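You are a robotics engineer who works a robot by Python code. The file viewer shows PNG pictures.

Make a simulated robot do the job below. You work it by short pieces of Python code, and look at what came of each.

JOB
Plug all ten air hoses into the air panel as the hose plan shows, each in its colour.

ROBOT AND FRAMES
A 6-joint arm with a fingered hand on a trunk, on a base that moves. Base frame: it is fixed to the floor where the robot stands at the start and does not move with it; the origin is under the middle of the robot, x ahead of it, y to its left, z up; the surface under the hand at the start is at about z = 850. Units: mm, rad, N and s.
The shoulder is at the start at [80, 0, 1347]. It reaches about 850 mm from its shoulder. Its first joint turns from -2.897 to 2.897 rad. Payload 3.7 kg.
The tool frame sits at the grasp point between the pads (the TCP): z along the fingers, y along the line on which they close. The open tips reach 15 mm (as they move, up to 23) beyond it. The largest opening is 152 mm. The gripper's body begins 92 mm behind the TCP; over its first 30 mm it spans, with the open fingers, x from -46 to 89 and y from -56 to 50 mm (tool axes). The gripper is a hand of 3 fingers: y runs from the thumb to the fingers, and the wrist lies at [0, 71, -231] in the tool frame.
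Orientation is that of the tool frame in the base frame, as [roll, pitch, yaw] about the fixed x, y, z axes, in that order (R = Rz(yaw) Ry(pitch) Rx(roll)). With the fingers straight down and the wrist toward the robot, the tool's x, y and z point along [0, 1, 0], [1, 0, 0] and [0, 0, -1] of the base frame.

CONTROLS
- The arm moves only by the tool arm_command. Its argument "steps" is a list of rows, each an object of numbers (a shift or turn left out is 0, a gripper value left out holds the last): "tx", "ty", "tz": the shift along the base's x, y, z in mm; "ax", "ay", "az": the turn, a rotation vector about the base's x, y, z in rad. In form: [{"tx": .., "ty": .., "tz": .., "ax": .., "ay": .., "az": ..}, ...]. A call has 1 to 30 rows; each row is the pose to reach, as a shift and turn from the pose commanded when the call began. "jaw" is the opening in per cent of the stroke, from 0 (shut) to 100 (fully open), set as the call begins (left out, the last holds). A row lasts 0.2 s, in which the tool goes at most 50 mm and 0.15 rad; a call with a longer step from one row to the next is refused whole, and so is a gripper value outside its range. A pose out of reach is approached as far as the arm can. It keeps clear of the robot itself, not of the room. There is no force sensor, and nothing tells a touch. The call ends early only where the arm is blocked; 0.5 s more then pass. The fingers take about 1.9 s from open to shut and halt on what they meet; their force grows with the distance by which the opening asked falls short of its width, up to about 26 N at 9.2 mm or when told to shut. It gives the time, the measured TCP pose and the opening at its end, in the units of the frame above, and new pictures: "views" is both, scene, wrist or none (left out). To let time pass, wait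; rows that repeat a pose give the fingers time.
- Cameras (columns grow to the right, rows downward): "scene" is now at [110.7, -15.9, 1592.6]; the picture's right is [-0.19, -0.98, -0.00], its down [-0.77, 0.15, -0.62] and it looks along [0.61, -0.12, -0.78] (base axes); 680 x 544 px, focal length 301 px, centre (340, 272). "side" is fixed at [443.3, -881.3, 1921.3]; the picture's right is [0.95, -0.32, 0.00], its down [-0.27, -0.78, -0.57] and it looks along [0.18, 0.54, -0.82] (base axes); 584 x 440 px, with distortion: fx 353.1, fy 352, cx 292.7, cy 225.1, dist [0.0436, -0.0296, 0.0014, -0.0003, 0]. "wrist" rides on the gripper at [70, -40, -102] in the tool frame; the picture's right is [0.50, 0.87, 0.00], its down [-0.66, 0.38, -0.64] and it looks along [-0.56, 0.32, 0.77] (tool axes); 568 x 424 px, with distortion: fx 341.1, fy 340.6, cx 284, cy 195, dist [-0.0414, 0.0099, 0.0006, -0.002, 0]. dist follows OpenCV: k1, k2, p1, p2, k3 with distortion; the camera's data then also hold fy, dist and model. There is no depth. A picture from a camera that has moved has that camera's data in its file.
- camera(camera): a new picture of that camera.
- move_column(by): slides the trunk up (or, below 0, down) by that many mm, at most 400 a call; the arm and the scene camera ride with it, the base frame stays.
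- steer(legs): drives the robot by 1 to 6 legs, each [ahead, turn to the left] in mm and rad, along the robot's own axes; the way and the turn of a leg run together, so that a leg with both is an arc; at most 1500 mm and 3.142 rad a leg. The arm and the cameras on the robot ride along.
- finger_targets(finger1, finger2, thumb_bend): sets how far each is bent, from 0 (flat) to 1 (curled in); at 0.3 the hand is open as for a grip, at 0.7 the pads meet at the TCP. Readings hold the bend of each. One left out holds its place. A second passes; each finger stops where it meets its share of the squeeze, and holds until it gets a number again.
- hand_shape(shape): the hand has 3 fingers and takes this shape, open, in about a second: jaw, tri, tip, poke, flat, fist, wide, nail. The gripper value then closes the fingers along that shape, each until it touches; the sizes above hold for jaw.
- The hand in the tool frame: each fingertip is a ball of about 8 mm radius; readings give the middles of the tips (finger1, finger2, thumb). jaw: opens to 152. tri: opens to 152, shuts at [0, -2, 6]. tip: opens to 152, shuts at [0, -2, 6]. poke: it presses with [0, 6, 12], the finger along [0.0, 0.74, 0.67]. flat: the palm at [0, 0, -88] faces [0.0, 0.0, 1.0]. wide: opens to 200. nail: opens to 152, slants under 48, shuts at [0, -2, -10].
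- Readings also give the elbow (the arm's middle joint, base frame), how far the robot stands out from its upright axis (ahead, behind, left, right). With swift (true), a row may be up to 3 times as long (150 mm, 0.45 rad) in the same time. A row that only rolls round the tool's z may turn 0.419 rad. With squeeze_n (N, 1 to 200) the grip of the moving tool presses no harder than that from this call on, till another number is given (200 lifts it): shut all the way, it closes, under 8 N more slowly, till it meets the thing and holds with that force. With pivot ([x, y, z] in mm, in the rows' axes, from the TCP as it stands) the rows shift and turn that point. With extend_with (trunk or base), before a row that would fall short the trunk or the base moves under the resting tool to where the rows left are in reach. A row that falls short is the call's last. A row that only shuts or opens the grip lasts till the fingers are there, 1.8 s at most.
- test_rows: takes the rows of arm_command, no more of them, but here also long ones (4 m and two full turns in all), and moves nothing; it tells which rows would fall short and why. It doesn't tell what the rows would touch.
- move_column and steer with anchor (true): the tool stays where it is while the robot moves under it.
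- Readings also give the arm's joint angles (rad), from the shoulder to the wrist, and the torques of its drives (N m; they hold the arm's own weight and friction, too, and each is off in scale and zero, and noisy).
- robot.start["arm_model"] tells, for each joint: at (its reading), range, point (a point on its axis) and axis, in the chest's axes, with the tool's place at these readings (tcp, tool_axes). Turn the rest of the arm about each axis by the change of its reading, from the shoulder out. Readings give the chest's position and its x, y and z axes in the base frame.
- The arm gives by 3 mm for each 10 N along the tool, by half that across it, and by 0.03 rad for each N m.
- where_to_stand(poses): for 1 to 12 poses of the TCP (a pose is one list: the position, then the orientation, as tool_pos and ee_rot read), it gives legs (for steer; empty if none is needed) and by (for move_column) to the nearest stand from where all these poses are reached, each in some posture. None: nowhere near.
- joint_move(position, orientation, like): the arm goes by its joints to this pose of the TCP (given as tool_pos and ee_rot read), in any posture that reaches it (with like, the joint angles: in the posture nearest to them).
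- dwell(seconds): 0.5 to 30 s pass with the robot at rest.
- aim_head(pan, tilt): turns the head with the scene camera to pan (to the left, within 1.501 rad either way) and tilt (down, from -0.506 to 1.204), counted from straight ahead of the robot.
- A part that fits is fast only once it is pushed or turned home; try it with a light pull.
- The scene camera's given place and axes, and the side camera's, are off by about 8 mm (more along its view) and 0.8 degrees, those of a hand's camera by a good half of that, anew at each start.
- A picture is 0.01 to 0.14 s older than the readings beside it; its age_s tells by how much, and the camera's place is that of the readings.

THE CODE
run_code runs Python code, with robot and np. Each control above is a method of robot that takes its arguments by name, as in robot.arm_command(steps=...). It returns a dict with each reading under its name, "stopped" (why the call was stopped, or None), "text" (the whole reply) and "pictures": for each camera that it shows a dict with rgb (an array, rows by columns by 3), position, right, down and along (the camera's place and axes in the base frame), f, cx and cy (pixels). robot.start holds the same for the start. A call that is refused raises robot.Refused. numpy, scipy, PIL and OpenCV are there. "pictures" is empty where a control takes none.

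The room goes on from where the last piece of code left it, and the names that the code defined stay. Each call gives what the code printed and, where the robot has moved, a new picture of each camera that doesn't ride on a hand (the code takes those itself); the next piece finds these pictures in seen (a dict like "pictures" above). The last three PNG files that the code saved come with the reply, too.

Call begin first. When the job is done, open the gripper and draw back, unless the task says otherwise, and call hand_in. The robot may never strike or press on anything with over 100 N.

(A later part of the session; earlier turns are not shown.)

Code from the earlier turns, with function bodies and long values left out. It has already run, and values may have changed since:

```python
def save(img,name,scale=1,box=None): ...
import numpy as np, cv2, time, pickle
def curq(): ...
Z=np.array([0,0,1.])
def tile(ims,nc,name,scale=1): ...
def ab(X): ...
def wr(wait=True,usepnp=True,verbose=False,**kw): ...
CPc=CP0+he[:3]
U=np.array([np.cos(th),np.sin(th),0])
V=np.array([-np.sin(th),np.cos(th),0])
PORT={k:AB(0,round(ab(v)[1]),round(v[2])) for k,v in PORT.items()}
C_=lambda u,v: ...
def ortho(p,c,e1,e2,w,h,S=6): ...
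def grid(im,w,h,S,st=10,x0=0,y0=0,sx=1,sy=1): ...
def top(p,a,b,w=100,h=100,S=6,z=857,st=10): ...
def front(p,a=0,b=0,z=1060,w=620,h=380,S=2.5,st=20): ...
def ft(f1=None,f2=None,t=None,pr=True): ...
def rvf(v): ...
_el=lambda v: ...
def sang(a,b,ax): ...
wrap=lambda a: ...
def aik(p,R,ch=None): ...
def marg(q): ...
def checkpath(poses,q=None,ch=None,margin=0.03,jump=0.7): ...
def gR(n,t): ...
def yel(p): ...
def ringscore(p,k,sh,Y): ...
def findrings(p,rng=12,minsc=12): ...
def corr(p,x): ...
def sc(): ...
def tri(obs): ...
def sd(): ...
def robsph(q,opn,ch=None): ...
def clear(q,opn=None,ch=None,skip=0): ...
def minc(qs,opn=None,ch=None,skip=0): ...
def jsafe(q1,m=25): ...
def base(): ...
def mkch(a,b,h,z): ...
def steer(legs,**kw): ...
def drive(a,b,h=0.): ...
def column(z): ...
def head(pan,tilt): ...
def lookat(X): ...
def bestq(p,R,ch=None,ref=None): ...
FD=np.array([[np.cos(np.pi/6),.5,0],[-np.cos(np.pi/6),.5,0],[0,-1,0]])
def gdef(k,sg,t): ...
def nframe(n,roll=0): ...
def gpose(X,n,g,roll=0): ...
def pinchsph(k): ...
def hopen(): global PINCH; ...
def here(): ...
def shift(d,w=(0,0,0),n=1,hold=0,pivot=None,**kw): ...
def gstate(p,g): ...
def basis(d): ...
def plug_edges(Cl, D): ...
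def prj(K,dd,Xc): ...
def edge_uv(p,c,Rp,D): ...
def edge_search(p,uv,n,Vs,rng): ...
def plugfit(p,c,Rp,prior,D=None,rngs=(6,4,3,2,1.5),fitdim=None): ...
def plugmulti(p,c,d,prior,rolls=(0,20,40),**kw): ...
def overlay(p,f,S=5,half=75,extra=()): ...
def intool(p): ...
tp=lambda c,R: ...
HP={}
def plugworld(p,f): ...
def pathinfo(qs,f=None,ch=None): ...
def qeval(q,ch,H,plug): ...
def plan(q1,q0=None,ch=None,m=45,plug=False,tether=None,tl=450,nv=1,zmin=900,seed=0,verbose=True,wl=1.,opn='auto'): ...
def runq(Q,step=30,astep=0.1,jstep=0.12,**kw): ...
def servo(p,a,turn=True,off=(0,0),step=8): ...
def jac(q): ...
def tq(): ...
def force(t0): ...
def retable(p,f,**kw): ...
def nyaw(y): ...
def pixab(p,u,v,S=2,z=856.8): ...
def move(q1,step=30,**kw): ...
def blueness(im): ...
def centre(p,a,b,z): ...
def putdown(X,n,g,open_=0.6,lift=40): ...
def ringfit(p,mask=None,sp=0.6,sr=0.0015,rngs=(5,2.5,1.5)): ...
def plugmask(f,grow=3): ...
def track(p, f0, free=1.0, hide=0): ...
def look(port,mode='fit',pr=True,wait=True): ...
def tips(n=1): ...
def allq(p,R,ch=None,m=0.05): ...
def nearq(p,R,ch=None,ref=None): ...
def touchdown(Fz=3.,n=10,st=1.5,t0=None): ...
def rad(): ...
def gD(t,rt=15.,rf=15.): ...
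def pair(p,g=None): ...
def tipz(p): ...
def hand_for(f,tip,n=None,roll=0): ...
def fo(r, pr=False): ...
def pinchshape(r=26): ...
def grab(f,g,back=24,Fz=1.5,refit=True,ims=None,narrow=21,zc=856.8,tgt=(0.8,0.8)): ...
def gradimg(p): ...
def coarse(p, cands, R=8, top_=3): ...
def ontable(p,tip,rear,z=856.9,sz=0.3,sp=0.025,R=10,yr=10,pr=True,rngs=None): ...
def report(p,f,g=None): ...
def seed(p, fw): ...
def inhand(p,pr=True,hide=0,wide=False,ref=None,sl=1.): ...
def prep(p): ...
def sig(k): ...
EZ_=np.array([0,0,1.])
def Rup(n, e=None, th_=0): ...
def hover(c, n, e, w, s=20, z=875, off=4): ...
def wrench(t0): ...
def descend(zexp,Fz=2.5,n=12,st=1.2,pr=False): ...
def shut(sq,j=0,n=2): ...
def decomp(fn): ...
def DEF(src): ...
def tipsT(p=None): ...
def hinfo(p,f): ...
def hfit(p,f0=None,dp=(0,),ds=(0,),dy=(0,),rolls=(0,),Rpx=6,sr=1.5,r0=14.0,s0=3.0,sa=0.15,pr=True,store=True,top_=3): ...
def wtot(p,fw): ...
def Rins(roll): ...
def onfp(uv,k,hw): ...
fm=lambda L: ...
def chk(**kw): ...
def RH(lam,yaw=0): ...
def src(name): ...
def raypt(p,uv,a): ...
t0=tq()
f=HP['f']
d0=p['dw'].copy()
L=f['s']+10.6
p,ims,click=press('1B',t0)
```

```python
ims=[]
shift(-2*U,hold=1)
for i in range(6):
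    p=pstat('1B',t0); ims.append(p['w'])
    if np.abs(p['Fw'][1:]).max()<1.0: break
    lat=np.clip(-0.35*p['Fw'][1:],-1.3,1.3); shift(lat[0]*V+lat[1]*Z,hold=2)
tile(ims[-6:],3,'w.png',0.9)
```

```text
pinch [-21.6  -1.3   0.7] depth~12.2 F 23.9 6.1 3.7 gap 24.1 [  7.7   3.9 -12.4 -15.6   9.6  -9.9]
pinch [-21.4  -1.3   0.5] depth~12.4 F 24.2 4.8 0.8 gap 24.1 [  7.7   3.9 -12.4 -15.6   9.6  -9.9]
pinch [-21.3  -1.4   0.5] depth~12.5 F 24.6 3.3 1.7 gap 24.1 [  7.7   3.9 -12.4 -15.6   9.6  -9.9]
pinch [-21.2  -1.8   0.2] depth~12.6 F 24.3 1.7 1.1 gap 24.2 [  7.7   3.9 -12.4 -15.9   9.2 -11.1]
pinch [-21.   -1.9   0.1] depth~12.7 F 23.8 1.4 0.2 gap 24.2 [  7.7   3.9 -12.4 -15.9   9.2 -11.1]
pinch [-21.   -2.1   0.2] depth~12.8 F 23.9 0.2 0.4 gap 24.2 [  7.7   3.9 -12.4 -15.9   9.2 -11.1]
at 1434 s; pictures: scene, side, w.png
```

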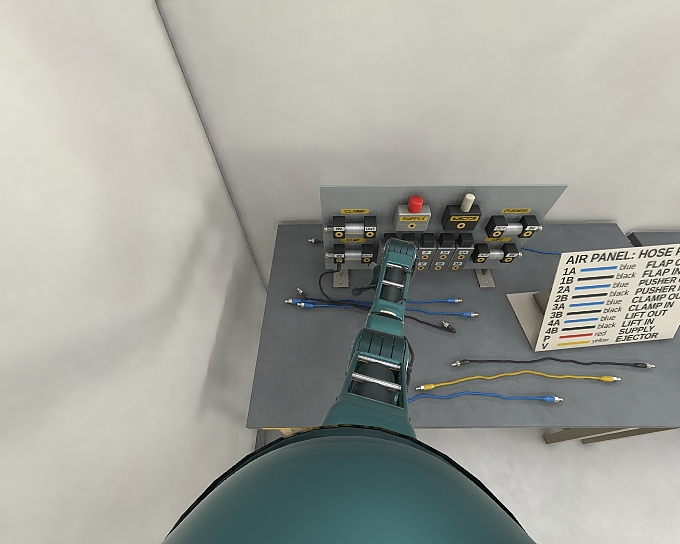

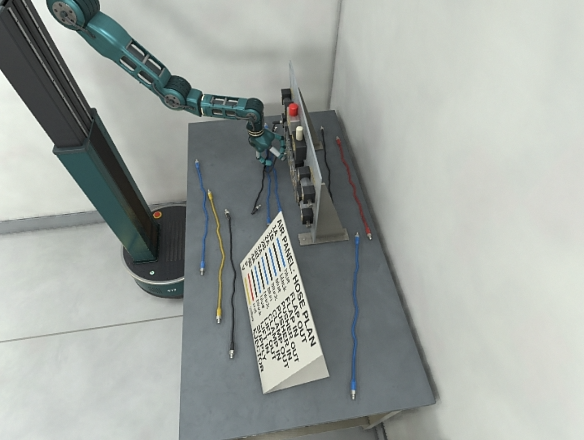

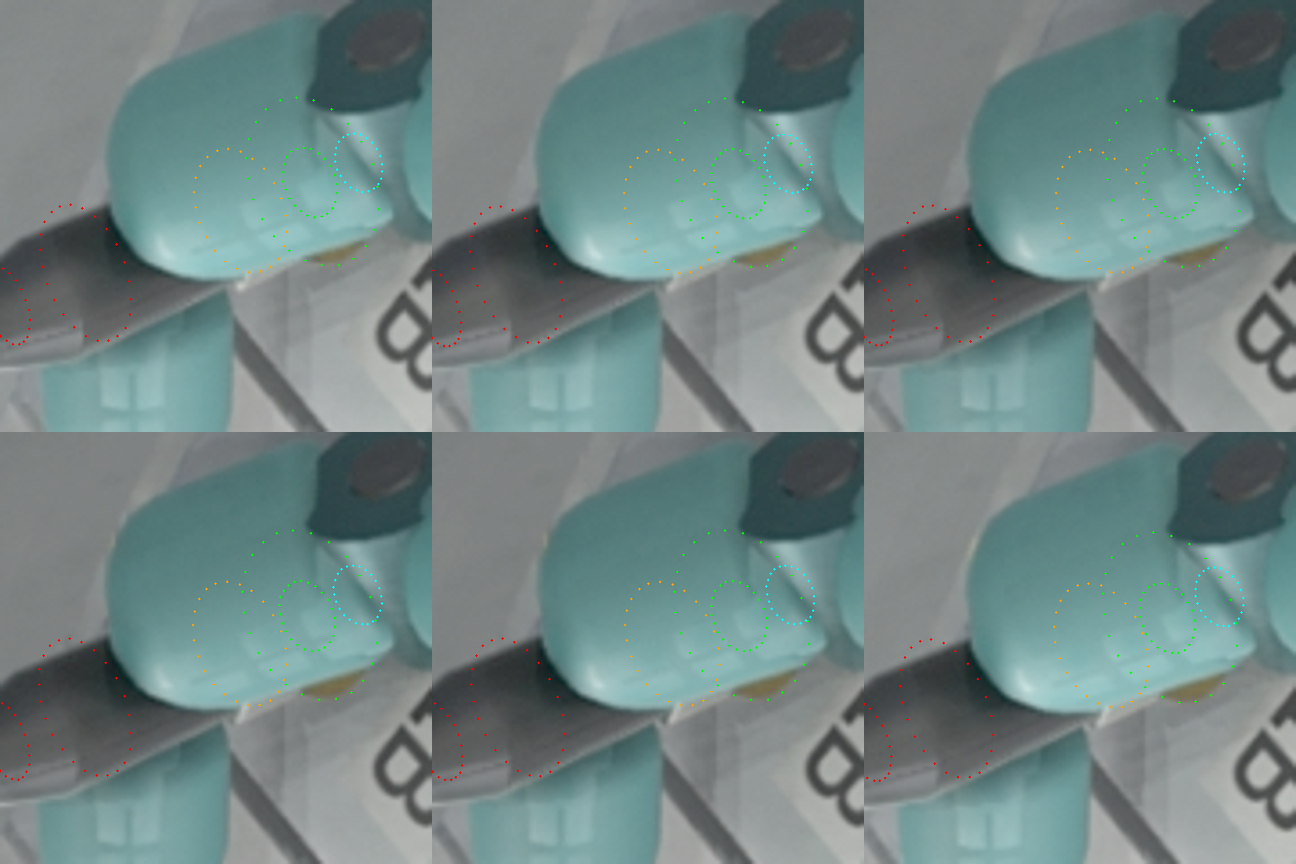

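```python
T=tipsT(p); R=p['tR']; print('lam',np.degrees(np.arccos(-R[2,2])), 'handa',handa(p['tp'],R),support(R.T@U,T))
for k,r,z,rad_,hw in fjoints(T)[:8]: print(k,(ab(p['tp']+R@(FD[k]*r+EZ_*z))-ab(PORT['1B'])).round(1))
save(p['rgb'],'w.png',2)
s=sd(); save(s['rgb'],'d.png',10,(235,120,315,180))
```

```text
lam 40.84146534616759 handa -1.7255480862296828 (np.float64(15.770605927866939), 1)
0 [-19.9  12.4   1.8]
0 [-13.4  27.1  12. ]
0 [-15.7  48.8  39.4]
0 [-55.6  37.3  67.3]
1 [-20.4 -17.4   2.6]
1 [-20.1 -34.2  12.4]
1 [-32.6 -52.8  39.2]
1 [-66.3 -25.8  64.4]
at 1434 s; pictures: w.png, d.png
```

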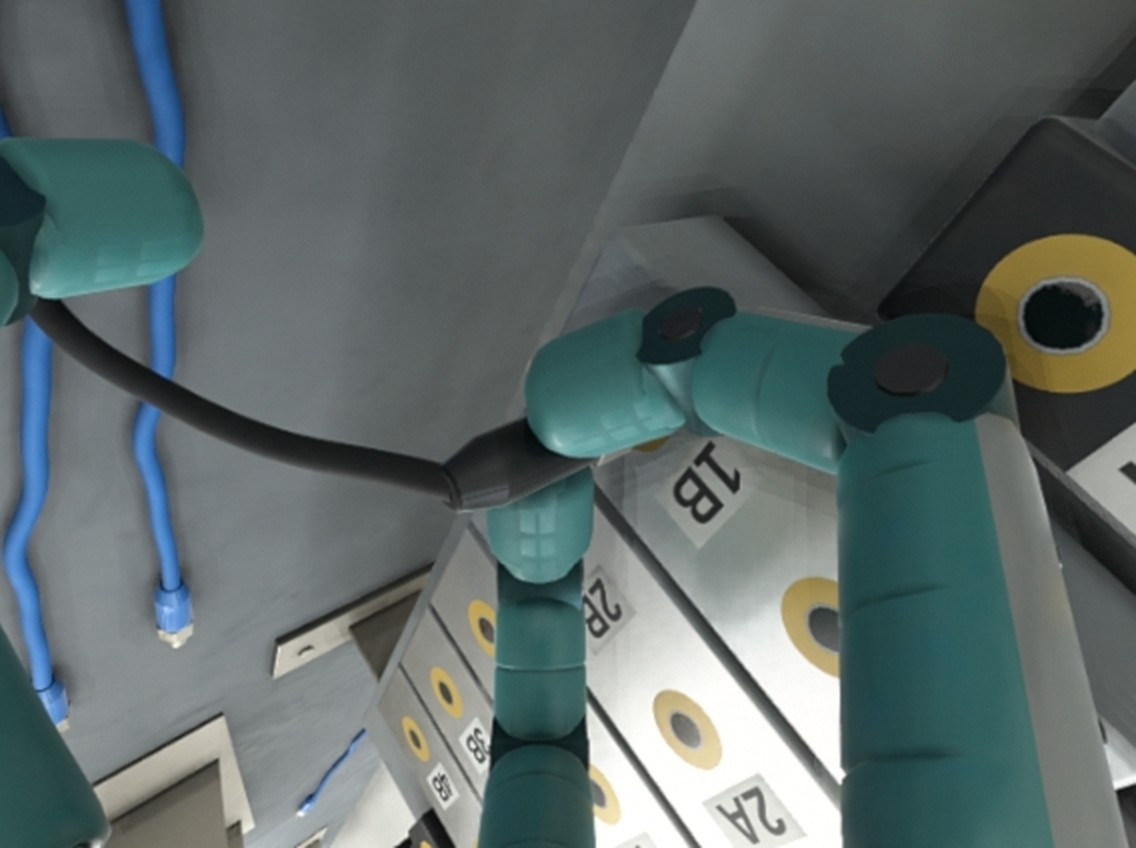

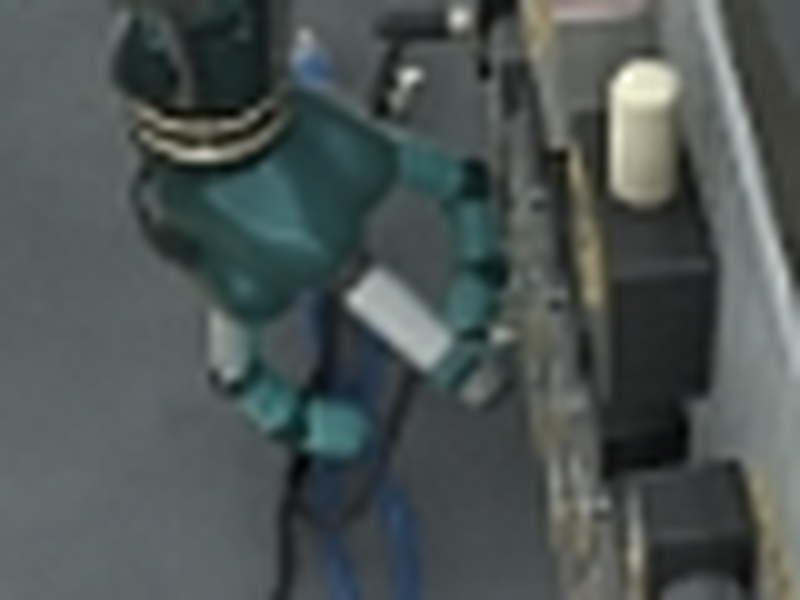

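```python
DEF('''
def turn(w,pt,n=4,hold=1,d=(0,0,0)):
    # turn by the rotation vector w about the point pt (tool frame), relative to the commanded pose
    P,R=cur(); v=R@pt; rows=[row(v-rv(w*(i+1)/n)@v+np.array(d)*(i+1)/n,w*(i+1)/n) for i in range(n)]
    r=robot.arm_command(steps=rows+[rows[-1]]*hold); upd(r)
    if bad(r): raise Halt()
def press(port,t0,Fmax=25,n=18,step=2.2,Fb=(0,0.8)):
    ims=[]; p=pstat(port,t0); prev=p; click=0
    for i in range(n):
        lat=np.clip(-0.3*(p['Fw'][1:]-np.array(Fb)),-1.2,1.2)
        shift(step*U+lat[0]*V+lat[1]*Z,hold=2); p=pstat(port,t0); ims.append(p['w'])
        if prev['Fw'][0]>11 and p['Fw'][0]<prev['Fw'][0]+0.5 and p['e'][0]-prev['e'][0]>1.5: click=i+1; print('  click')
        prev=p
        if p['Fw'][0]>Fmax or (click and (i+1>=click+2 or p['Fw'][0]>21)): break
    print('handa %.1f'%handa(p['tp'],p['tR']))
    return p,ims,click
''')
shift(-12*U,n=4,hold=2); p=pstat('1B',t0); F0=p['Fw']
turn(np.radians(9)*np.cross(U,Z)+np.radians(5)*Z,tipsT()[:2].mean(0),n=6,hold=2)
p=pstat('1B',t0); print('lam',np.degrees(np.arccos(-p['tR'][2,2])),'handa',handa(p['tp'],p['tR']))
save(p['w'],'w.png',1)
```

```text
pinch [-22.3  -2.2   0.8] depth~11.4 F 8.4 -3.1 1.5 gap 23.8 [  6.8   3.8 -12.5 -16.2   9.1  -9.5]
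pinch [-22.2  -2.7   0.1] depth~11.6 F 10.4 -1.6 0.1 gap 24.6 [  8.    5.  -10.7 -16.2   9.1  -9.5]
lam 49.974022840206246 handa -8.981359041447824
at 1438 s; pictures: scene, side, w.png
```

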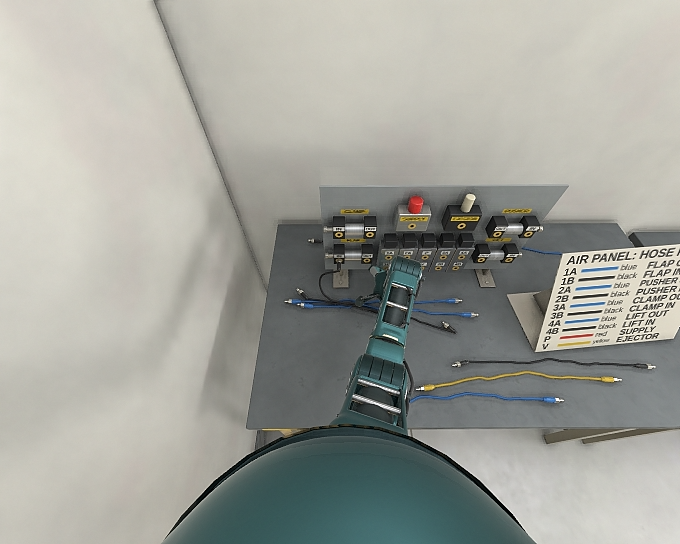

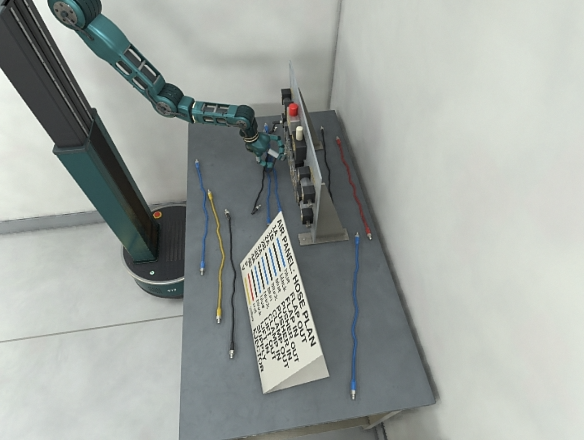

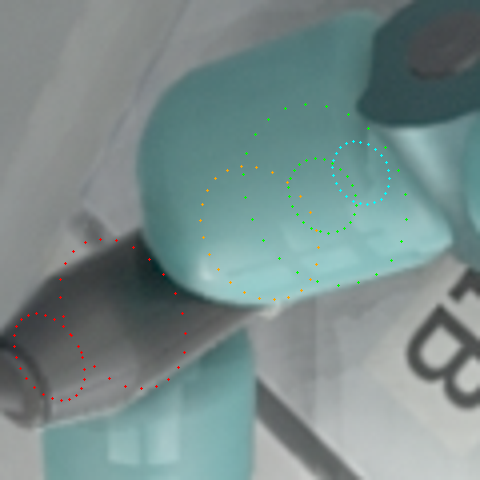

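```python
p,ims,click=press('1B',t0,Fmax=27)
tile(ims[-6:],3,'w.png',0.9)
```

```text
pinch [-22.2  -2.7   0.1] depth~11.6 F 10.5 -1.6 -0.1 gap 24.6 [  8.    5.  -10.7 -16.2   9.1  -9.5]
pinch [-22.4  -2.8   0.3] depth~11.4 F 13.0 0.2 -0.5 gap 24.5 [  7.8   5.  -11.8 -16.2   9.1  -9.5]
pinch [-21.5  -2.9  -0. ] depth~12.2 F 16.5 1.3 0.4 gap 24.5 [  7.8   5.  -11.8 -16.2   9.1  -9.5]
pinch [-21.9  -2.8   0.1] depth~11.9 F 19.3 0.6 1.3 gap 23.8 [  7.8   5.  -11.8 -15.7   8.7 -10.7]
pinch [-21.   -2.4  -0.3] depth~12.8 F 21.5 0.9 -0.5 gap 24.9 [  9.    5.3 -11.5 -15.7   8.7 -10.7]
pinch [-21.2  -3.2  -0. ] depth~12.6 F 23.6 1.3 1.5 gap 25.9 [  9.    5.3 -11.5 -16.7   8.8 -12.1]
pinch [-21.5  -3.2   0.3] depth~12.3 F 27.8 0.4 -0.2 gap 26.1 [  9.1   5.3 -13.5 -16.7   8.8 -12.1]
handa -5.7
at 1446 s; pictures: scene, side, w.png
```

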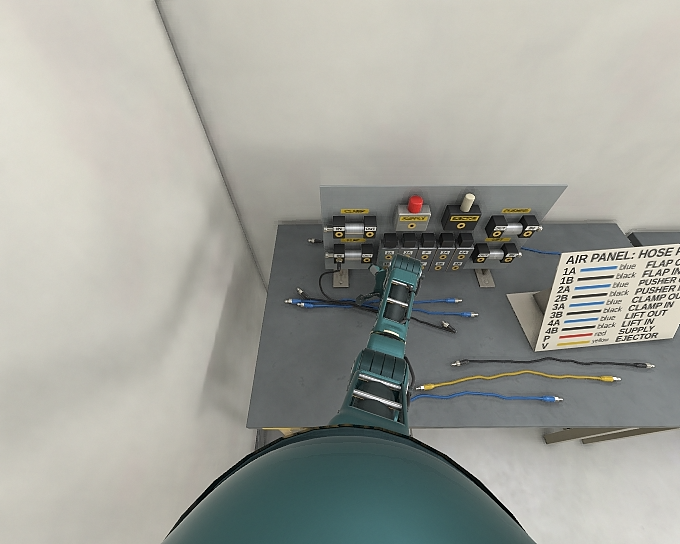

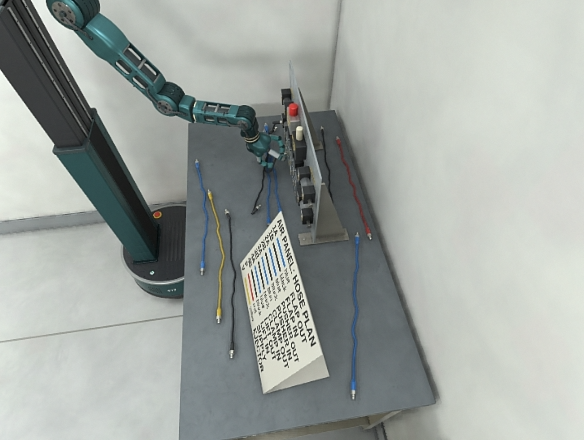

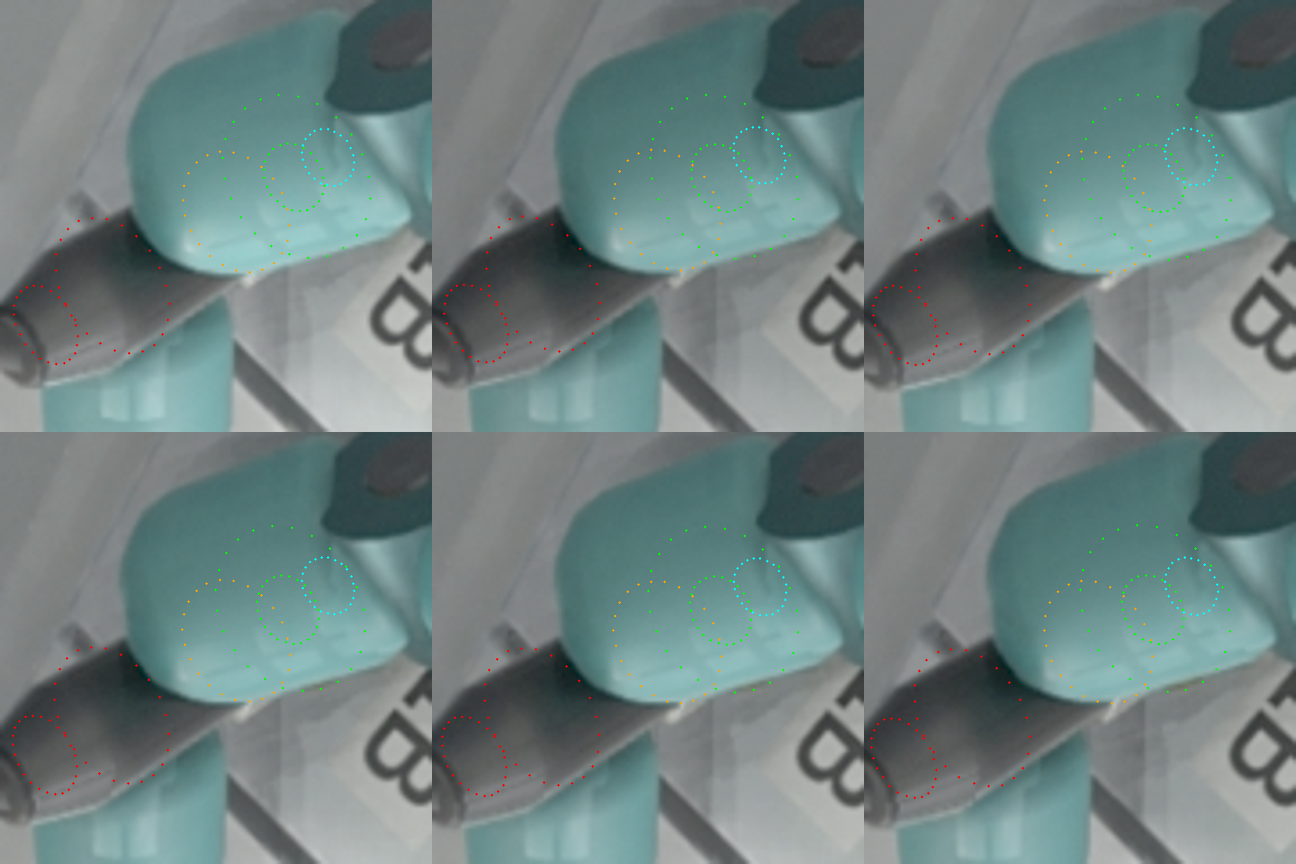

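```python
shift(-15*U,n=5,hold=2); p=pstat('1B',t0)
shift(-4*U,n=2,hold=2); p=pstat('1B',t0); ims=[p['w']]
turn(np.radians(-4)*Z,tipsT()[:2].mean(0),n=3,hold=2); p=pstat('1B',t0)
for i in range(4):
    lat=np.clip(-(p['e'][1:]-np.array([0.3,1.5])),-1.8,1.8)
    shift(lat[0]*V+lat[1]*Z+np.clip((1.5-p['Fw'][0])*0.5,-1.5,1)*U,hold=2); p=pstat('1B',t0); ims.append(p['w'])
tile(ims,3,'w.png',0.9)
```

```text
pinch [-21.4  -1.9   1.3] depth~12.4 F 7.0 -2.8 2.2 gap 24.1 [  9.4   5.5 -10.8 -14.4   9.3 -10. ]
pinch [-22.1  -2.5   1.7] depth~11.7 F 3.5 -3.7 0.6 gap 25.2 [  9.7   6.2  -8.1 -15.3   9.3  -9.4]
pinch [-21.6  -2.1   0.5] depth~12.2 F 4.3 -3.1 -0.2 gap 26.9 [ 10.5   5.6  -7.4 -16.1   9.4  -6.2]
pinch [-22.   -2.2   1.4] depth~11.8 F 4.1 -2.3 0.0 gap 25.8 [  9.5   6.   -7.1 -16.1   9.4  -6.2]
pinch [-23.2  -1.7   1.3] depth~10.6 F 1.6 -0.4 -2.3 gap 25.7 [  9.5   6.   -7.1 -16.    8.8  -5.3]
pinch [-22.1  -0.5   0.4] depth~11.7 F 1.6 0.6 -1.7 gap 25.8 [  8.6   4.7  -6.8 -16.2  10.5  -2.6]
pinch [-22.   -0.4   0.9] depth~11.7 F 2.3 -0.4 -0.6 gap 27.7 [  9.4   4.9  -6.5 -17.4  10.1  -2. ]
at 1457 s; pictures: scene, side, w.png
```

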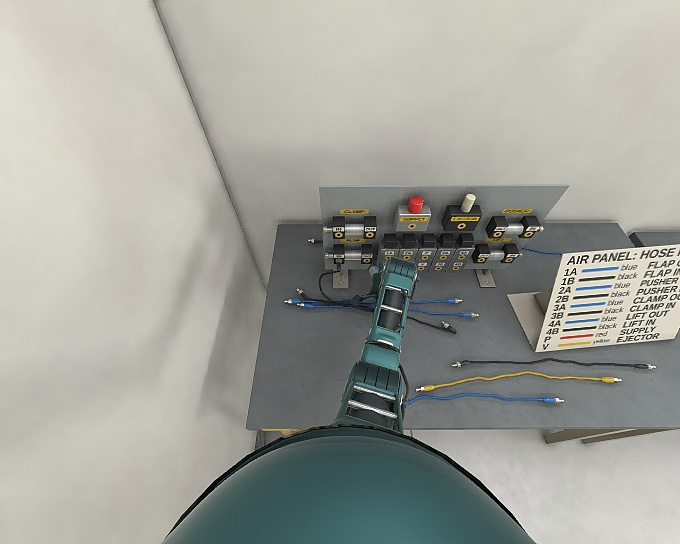

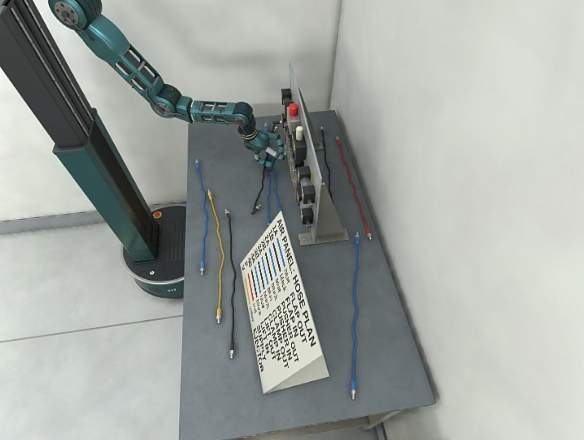

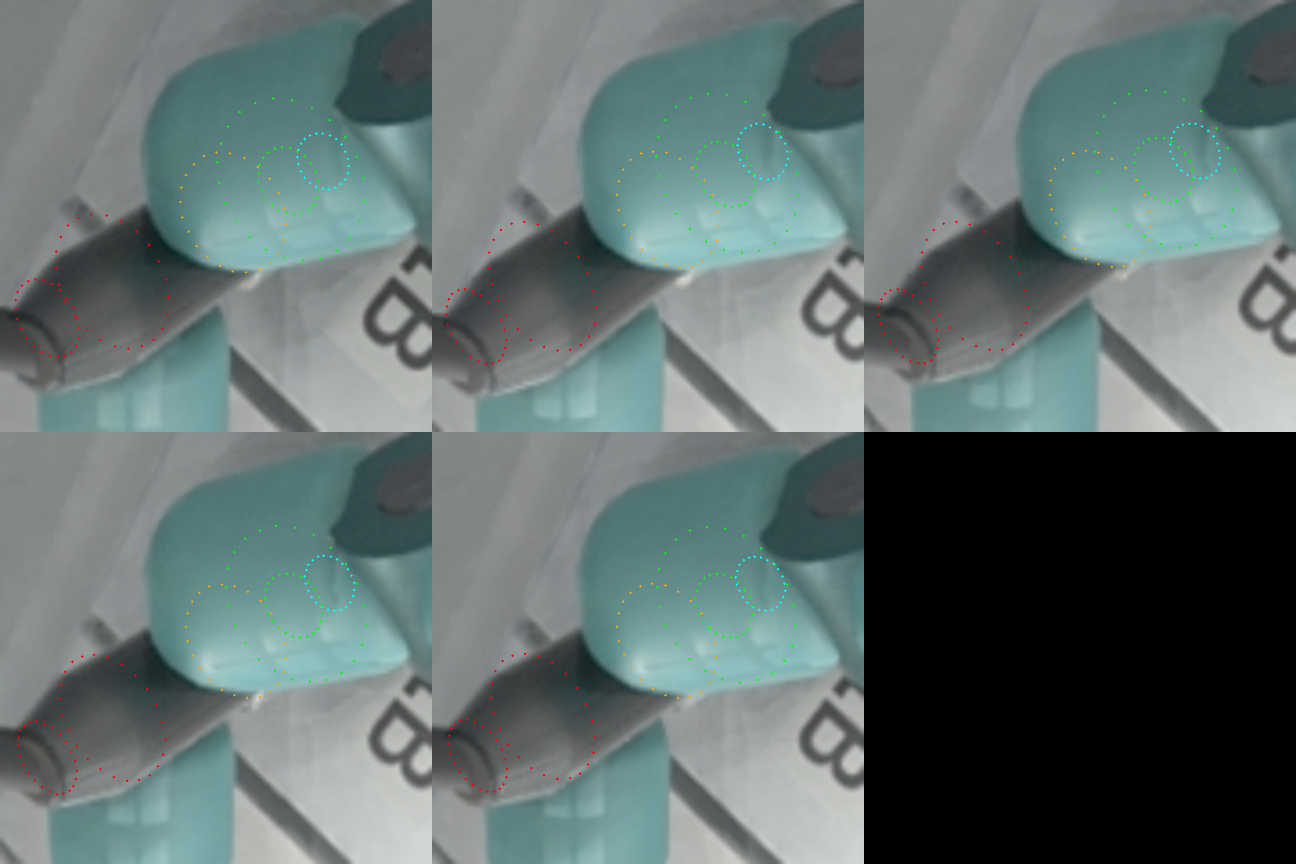

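```python
ft(f1=0.85,f2=0.85); p=pstat('1B',t0); ims=[p['w']]
DEF('''
def press(port,t0,tgt=(0.3,1.5),Fmax=25,n=18,step=2.2,gain=0.7):
    ims=[]; p=pstat(port,t0); prev=p; click=0
    for i in range(n):
        lat=np.clip(-gain*(p['e'][1:]-np.array(tgt)),-1.3,1.3)
        for k in (0,1):
            if p['Fw'][k+1]*lat[k]>0 and abs(p['Fw'][k+1])>4: lat[k]=0
        shift(step*U+lat[0]*V+lat[1]*Z,hold=2); p=pstat(port,t0); ims.append(p['w'])
        if prev['Fw'][0]>11 and p['Fw'][0]<prev['Fw'][0]+0.5 and p['e'][0]-prev['e'][0]>1.5: click=i+1; print('  click')
        prev=p
        if p['Fw'][0]>Fmax or (click and (i+1>=click+2 or p['Fw'][0]>21)): break
    print('handa %.1f'%handa(p['tp'],p['tR']))
    return p,ims,click
''')
p,im2,click=press('1B',t0,n=12,Fmax=26)
tile(ims+im2[-8:],3,'w.png',0.8)
```

```text
{'finger1': 0.85, 'finger2': 0.85} bend [0.73, 0.66, 0.4] tips [[7.9, 5.0, -5.2], [-16.2, 9.1, 1.5], [0.2, -75.3, -1.7]] open 64.6
pinch [-21.   -0.5  -0.4] depth~12.8 F 3.3 -0.7 -2.1 gap 25.3 [  7.9   5.   -5.2 -16.2   9.1   1.5]
pinch [-21.   -0.5  -0.5] depth~12.8 F 3.3 -0.8 -2.2 gap 25.3 [  7.9   5.   -5.2 -16.2   9.1   1.5]
pinch [-20.6  -0.1  -0.7] depth~13.2 F 6.5 1.1 -0.9 gap 26.1 [  8.    3.7  -5.  -16.5   9.5   1.8]
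pinch [-20.4  -0.3   0. ] depth~13.4 F 10.0 1.9 0.1 gap 25.3 [  6.9   3.9  -6.  -16.5   9.5   1.8]
pinch [-20.1  -0.    0. ] depth~13.7 F 12.1 2.7 0.2 gap 25.3 [  6.9   3.9  -6.  -16.5   9.5   1.8]
pinch [-19.5   0.2   0.4] depth~14.3 F 14.9 3.4 2.2 gap 25.3 [  6.9   3.9  -6.  -16.5   9.5   1.8]
pinch [-19.   -0.8   1.2] depth~14.8 F 16.6 3.6 1.6 gap 25.1 [  5.8   4.2  -5.6 -17.8  10.4   0.4]
pinch [-15.6  -0.    0.5] depth~18.2 F 14.6 0.4 2.9 gap 28.3 [  3.9   1.6  -8.7 -19.3  12.5   3.4]
  click
pinch [-15.2   0.1   0.5] depth~18.6 F 16.8 1.4 3.8 gap 28.3 [  3.9   1.6  -8.7 -19.3  12.5   3.4]
pinch [-16.    0.    0.9] depth~17.7 F 20.3 2.1 4.6 gap 28.0 [  3.9   1.6  -8.7 -20.1  12.    1.3]
handa -2.5
at 1469 s; pictures: scene, side, w.png
```

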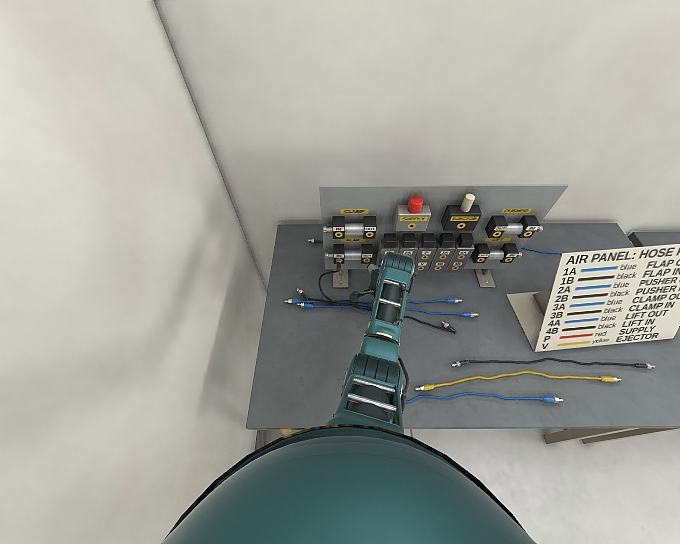

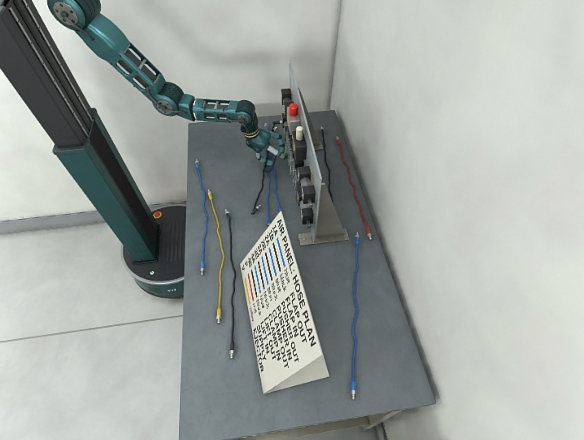

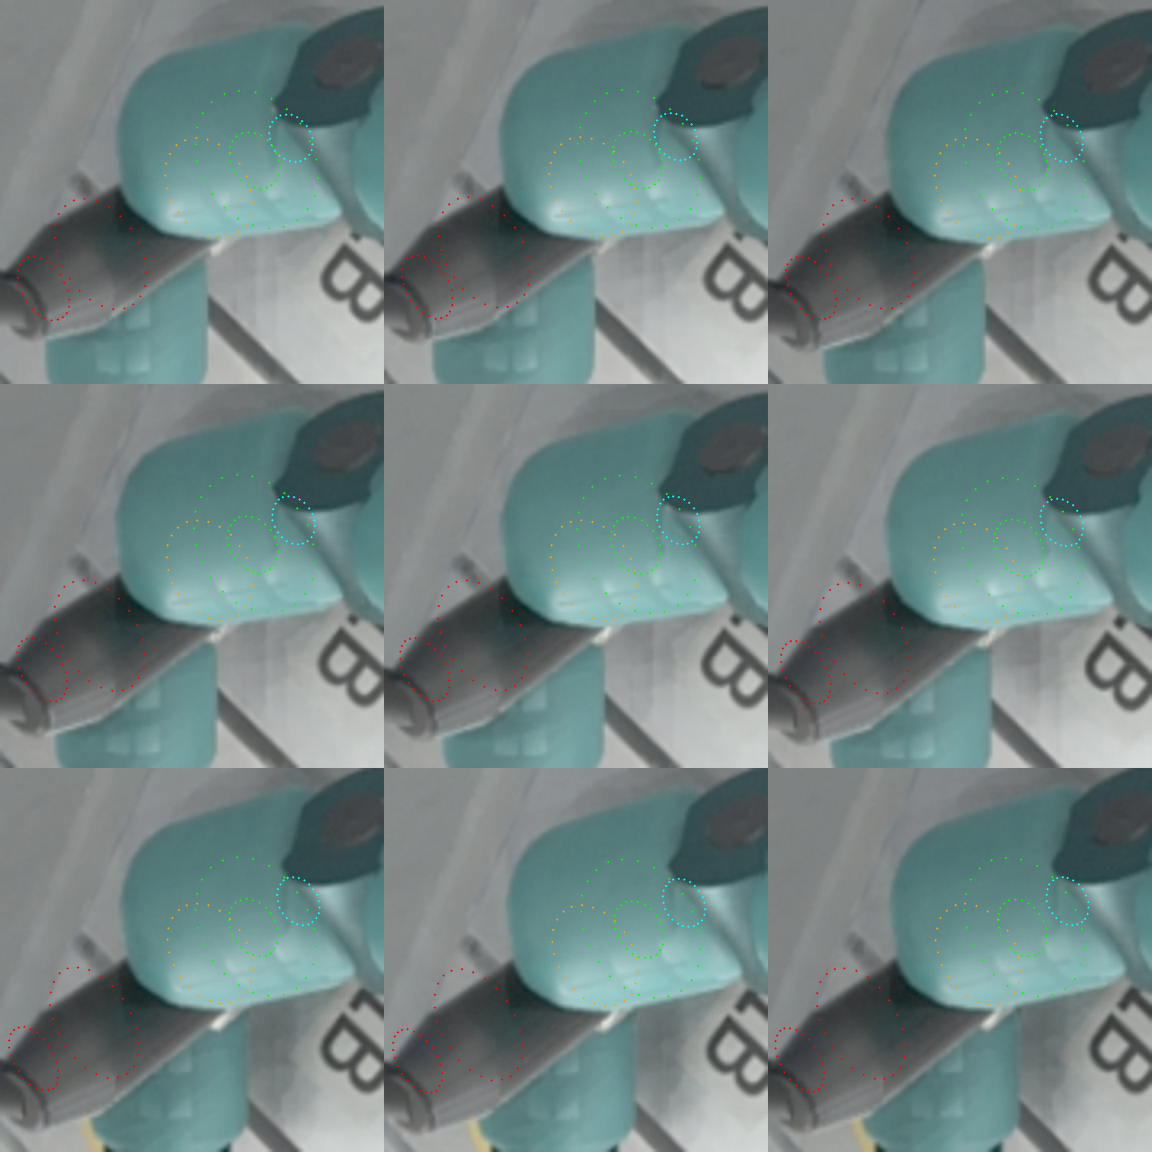

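```python
shift(-14*U-1*V-2*Z,n=5,hold=2); p=pstat('1B',t0)
shift(-4*U,n=2,hold=1)
ft(f1=0.58,f2=0.58)
shift(-12*U+22*Z,n=4,hold=1)
DEF('''
def seatfit(p,port,deps=(8,11,14),pr=True):
    best=None; cands=[]
    for dep in deps:
        for y in (-6,0,6):
            for z in (-6,0,6):
                d=U+np.radians(y)*V+np.radians(z)*Z; d/=np.linalg.norm(d)
                for ro in range(0,60,15): cands.append((PORT[port]+(dep-14.1)*d,basis(d)@rv(np.array([0,0,np.radians(ro)]))))
    fs=[]
    for S,c,Rp in coarse(p,cands,1,5):
        def prior(c,Rp):
            d=Rp[:,2]; v=c-PORT[port]; m=v-d*(v@U)/(d@U)
            return np.r_[m@V/0.3,m[2]/0.3,d@V/0.15,d[2]/0.15,(v@U+2)/5]
        fs.append(plugfit(p,c,Rp,prior,rngs=(3,2.5,2,1.5)))
    f=max(fs,key=lambda r:r['score']*min(r['n'],60)**0.3); f['ov']=overlay(p,f,4,60); f['dep']=(f['c']-PORT[port])@U+14.1
    if pr: print(port,'depth %.1f yaw %.1f pitch %.1f score %.2f n %d'%(f['dep'],np.degrees(f['d']@V),np.degrees(f['d'][2]),f['score'],f['n']))
    return f
''')
p=wr(usepnp=False); ringfit(p,None); fs=seatfit(p,'1B')
save(fs['ov'],'w.png',1.5); save(p['rgb'],'f.png',2)
```

```text
pinch [-16.7  -0.3   4.4] depth~17.1 F 4.1 -1.8 3.2 gap 29.0 [  5.7   3.8  -6.9 -20.   12.4   3.5]
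{'finger1': 0.58, 'finger2': 0.58} bend [0.6, 0.57, 0.43] tips [[23.6, 14.4, 4.7], [-29.1, 16.7, 6.0], [0.3, -61.7, 5.7]] open 64.7
1B depth 10.4 yaw 6.5 pitch 4.3 score 0.47 n 74
at 1475 s; pictures: scene, side, w.png, f.png
```

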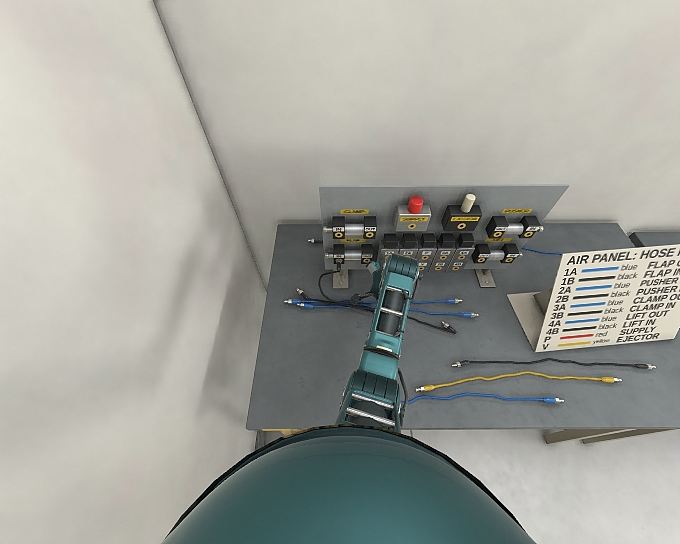

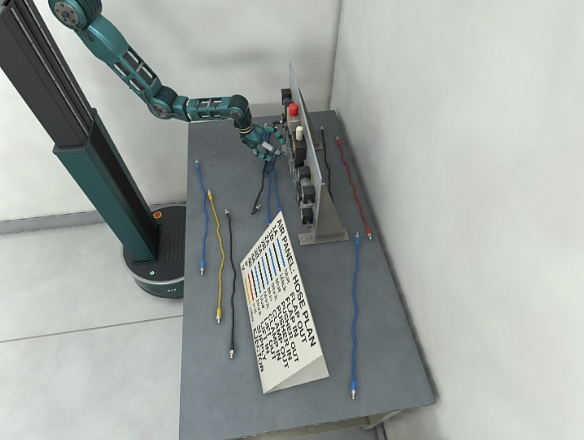

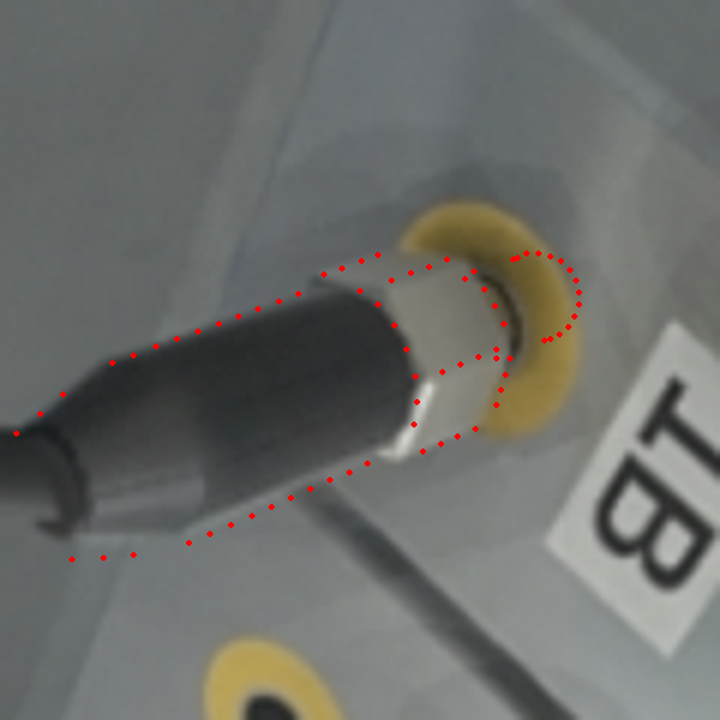

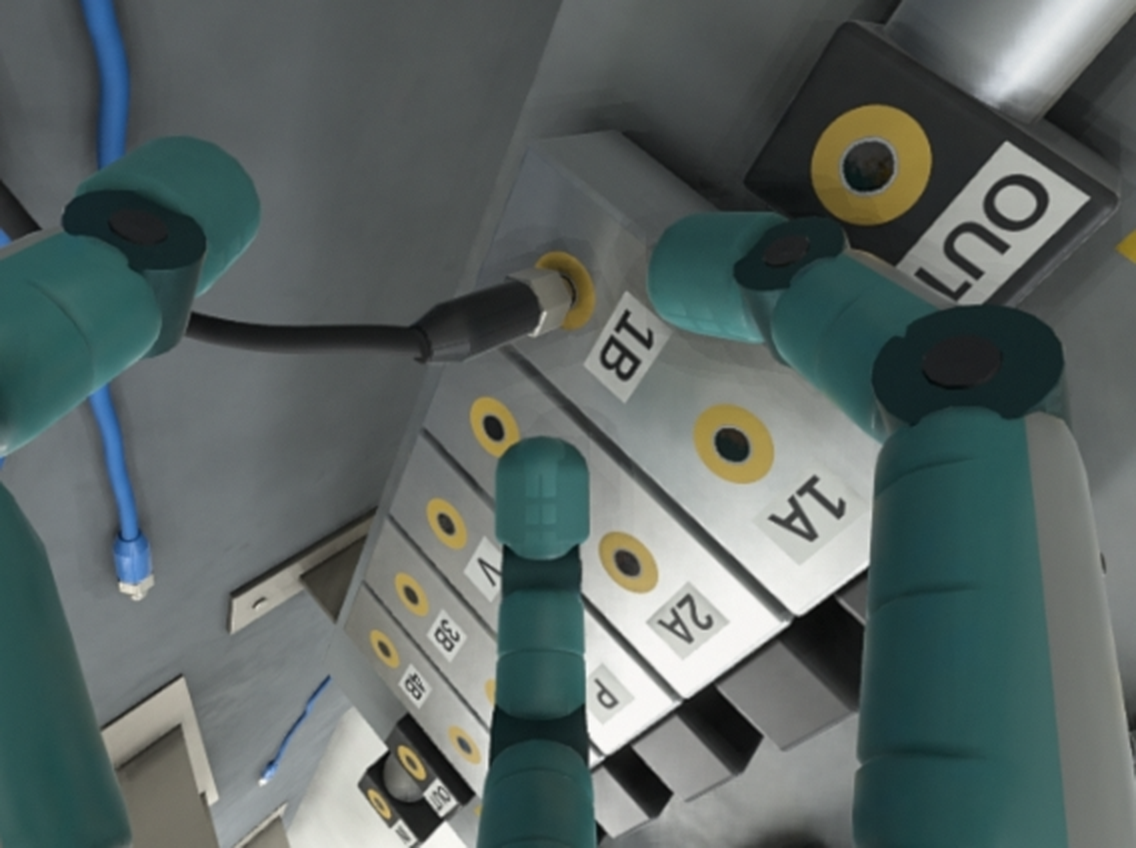

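```python
for roll in (-120,-30,-15,0,15,30,120):
    R=Rins(np.radians(roll)); cam=R@CPc; wv=R@np.array([0,71,-231.])
    out=[]
    for k in ('1B','4B','P','FI','CI','SU'):
        best=(-1,)
        for b in (-100,0,100,200):
            for a in range(-880,-560,40):
                for z in (1300,1385,1468):
                    ch=mkch(a,b,0,z); qs=[bestq(PORT[k]-x*U,R,ch) for x in (20,90)]
                    if any(q is None for q in qs): continue
                    m=min(min(qm(q) for q in qs),0.3)
                    if m>best[0] : best=(m,a,b,z)
        out.append('%s %s'%(k,np.round(best,2)))
    print(roll,'cam b,z',(cam@V).round(),cam[2].round(),'wrist',(wv@V).round(),wv[2].round(),' '.join(out))
```

```text
-120 cam b,z 5.0 -80.0 wrist 61.0 36.0 1B [   0.3 -720.  -100.  1300. ] 4B [   0.3 -800.  -100.  1300. ] P [   0.3 -800.  -100.  1300. ] FI [   0.3 -720.     0.  1300. ] CI [   0.3 -760.     0.  1300. ] SU [   0.3 -800.  -100.  1300. ]
-30 cam b,z 80.0 5.0 wrist -36.0 61.0 1B [   0.3 -760.  -100.  1300. ] 4B [   0.3 -800.  -100.  1300. ] P [   0.3 -840.  -100.  1300. ] FI [   0.3 -720.  -100.  1300. ] CI [   0.3 -760.  -100.  1300. ] SU [   0.3 -840.  -100.  1300. ]
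-15 cam b,z 76.0 25.0 wrist -50.0 50.0 1B [   0.3 -760.  -100.  1300. ] 4B [   0.3 -800.  -100.  1300. ] P [   0.3 -840.  -100.  1300. ] FI [   0.3 -720.  -100.  1300. ] CI [   0.3 -760.  -100.  1300. ] SU [   0.3 -840.  -100.  1300. ]
0 cam b,z 67.0 44.0 wrist -61.0 36.0 1B [   0.3 -720.  -100.  1300. ] 4B [   0.3 -800.  -100.  1300. ] P [   0.3 -800.  -100.  1300. ] FI [   0.3 -680.  -100.  1300. ] CI [   0.3 -760.  -100.  1300. ] SU [   0.3 -840.  -100.  1300. ]
15 cam b,z 53.0 60.0 wrist -69.0 18.0 1B [   0.3 -760.     0.  1300. ] 4B [   0.3 -760.  -100.  1300. ] P [   0.3 -800.  -100.  1300. ] FI [   0.3 -800.   100.  1300. ] CI [   0.3 -760.  -100.  1300. ] SU [   0.3 -840.  -100.  1300. ]
30 cam b,z 36.0 72.0 wrist -71.0 0.0 1B [   0.3 -760.     0.  1300. ] 4B [   0.3 -760.  -100.  1300. ] P [   0.3 -800.  -100.  1300. ] FI [   0.3 -800.   100.  1300. ] CI [   0.3 -640.  -100.  1300. ] SU [   0.3 -840.  -100.  1300. ]
120 cam b,z -72.0 36.0 wrist -0.0 -71.0 1B [   0.27 -600.   -100.   1300.  ] 4B [   0.27 -600.    100.   1300.  ] P [   0.3 -600.   200.  1300. ] FI [   0.3 -640.     0.  1300. ] CI [   0.3 -680.  -100.  1300. ] SU [   0.3 -640.  -100.  1385. ]
at 1475 s; pictures: none, as the robot has not moved
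```

```python
DEF('''
def Rch(roll=0,down=0,yaw=0): return rv(Z*np.radians(yaw))@rv(V*np.radians(down))@Rins(np.radians(roll))
''')
print(Rch(0,10)[:,2])
for roll in (-20,0,20):
    for down in (0,8,15):
        R=Rch(roll,down); qs=[[np.round(q,2) for q in allq(PORT['1B']-x*U,R,None,0.02)] for x in (22,90)]
        print(roll,down,qs, [min(clear(q,18).items(),key=lambda x:x[1] if x[0]!='panel' and x[0]!='plate' else 1e9) for q in qs[0][:1]])
```

```text
[ 0.968 -0.182 -0.174]
-20 0 [[array([ 0.51,  0.35,  0.75,  1.27, -0.88, -0.95]), array([ 0.51,  0.35,  0.75, -1.87,  0.88,  2.19])], [array([ 0.62,  0.13,  1.09,  1.17, -1.01, -0.86])]] [('table', np.float64(56.686441342430385))]
-20 8 [[array([ 0.5 ,  0.31,  0.95,  1.  , -0.97, -0.61])], [array([ 0.6 ,  0.11,  1.25,  0.96, -1.1 , -0.59])]] [('table', np.float64(65.29224514743339))]
-20 15 [[array([ 0.49,  0.31,  1.06,  0.83, -1.08, -0.39])], [array([ 0.58,  0.11,  1.34,  0.82, -1.2 , -0.39])]] [('table', np.float64(71.43436021567891))]
0 0 [[], [array([ 0.66,  0.2 ,  0.9 ,  1.39, -1.18, -0.8 ])]] []
0 8 [[array([ 0.54,  0.38,  0.76,  1.28, -1.08, -0.6 ])], [array([ 0.65,  0.16,  1.1 ,  1.21, -1.21, -0.51])]] [('table', np.float64(72.9866105168685))]
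0 15 [[array([ 0.53,  0.35,  0.92,  1.11, -1.13, -0.34])], [array([ 0.63,  0.15,  1.23,  1.07, -1.27, -0.29])]] [('table', np.float64(82.24049078345536))]
20 0 [[], [array([ 0.68,  0.31,  0.61,  1.6 , -1.35, -0.78])]] []
20 8 [[], [array([ 0.67,  0.21,  0.93,  1.45, -1.31, -0.44])]] []
20 15 [[array([ 0.55,  0.41,  0.74,  1.39, -1.19, -0.31])], [array([ 0.66,  0.18,  1.09,  1.32, -1.31, -0.2 ])]] [('table', np.float64(76.62888242959013))]
at 1475 s; pictures: none, as the robot has not moved
```

```python
shift(-70*U+25*Z,n=4)
shape('jaw',23)
R=Rch(-15,3); Pg=PORT['1B']-28*U
via([(Pg-60*U+45*Z,R),(Pg-8*U+38*Z,R)])
p=wr(usepnp=False); ringfit(p,None); fs=seatfit(p,'1B'); print(p['dx'])
save(p['rgb'],'f.png',2); save(fs['ov'],'w.png',1); print(tipsT(),curq())
```

```text
Traceback (most recent call last):
  File "code231", line 5, in <module>
    p=wr(usepnp=False); ringfit(p,None); fs=seatfit(p,'1B'); print(p['dx'])
TypeError: 'numpy.ndarray' object is not callable
at 1484 s; pictures: scene, side
```

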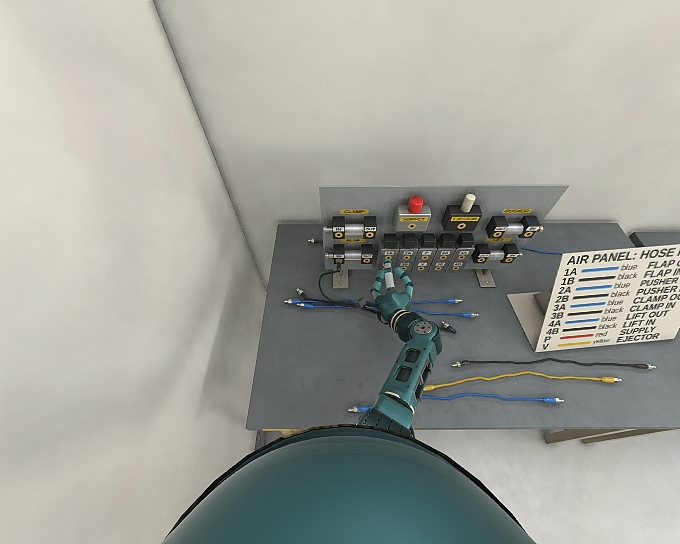

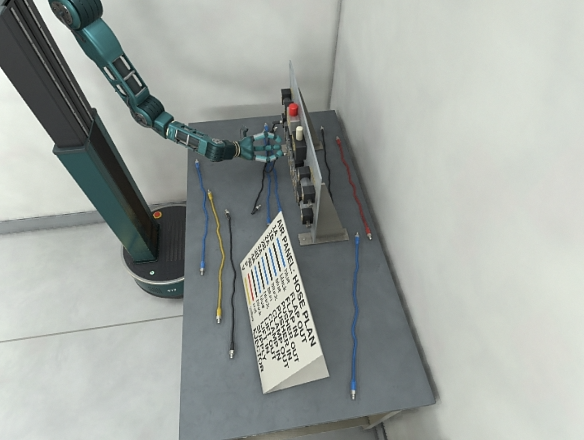

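```python
decomp(wr); decomp(sc); decomp(sd)
import gc, types
print([ (o.__name__,o.__code__.co_filename) for o in gc.get_objects() if isinstance(o,types.FunctionType) and o.__name__ in ('cam','wv')])
```

```text
wait ? upd robot .dwell 0.5 ('seconds',) c1 c1
cam 'wrist' c1 =>p ('position', 'right', 'down', 'along', 'tp', 'tR') k =>('k', 'k') p k [] =>k p 'raw' []=
setcam p L1 pose3 p c1 c6 c0 rings p c1 p 'rings' []=
usepnp ? pnp p L1 'verbose' verbose kw c1 ret p ret
=>k
corr cam 'scene' c1 XS c2 ret
corr cam 'side' c1 XD c2 ret
[]
at 1484 s; pictures: none, as the robot has not moved
```

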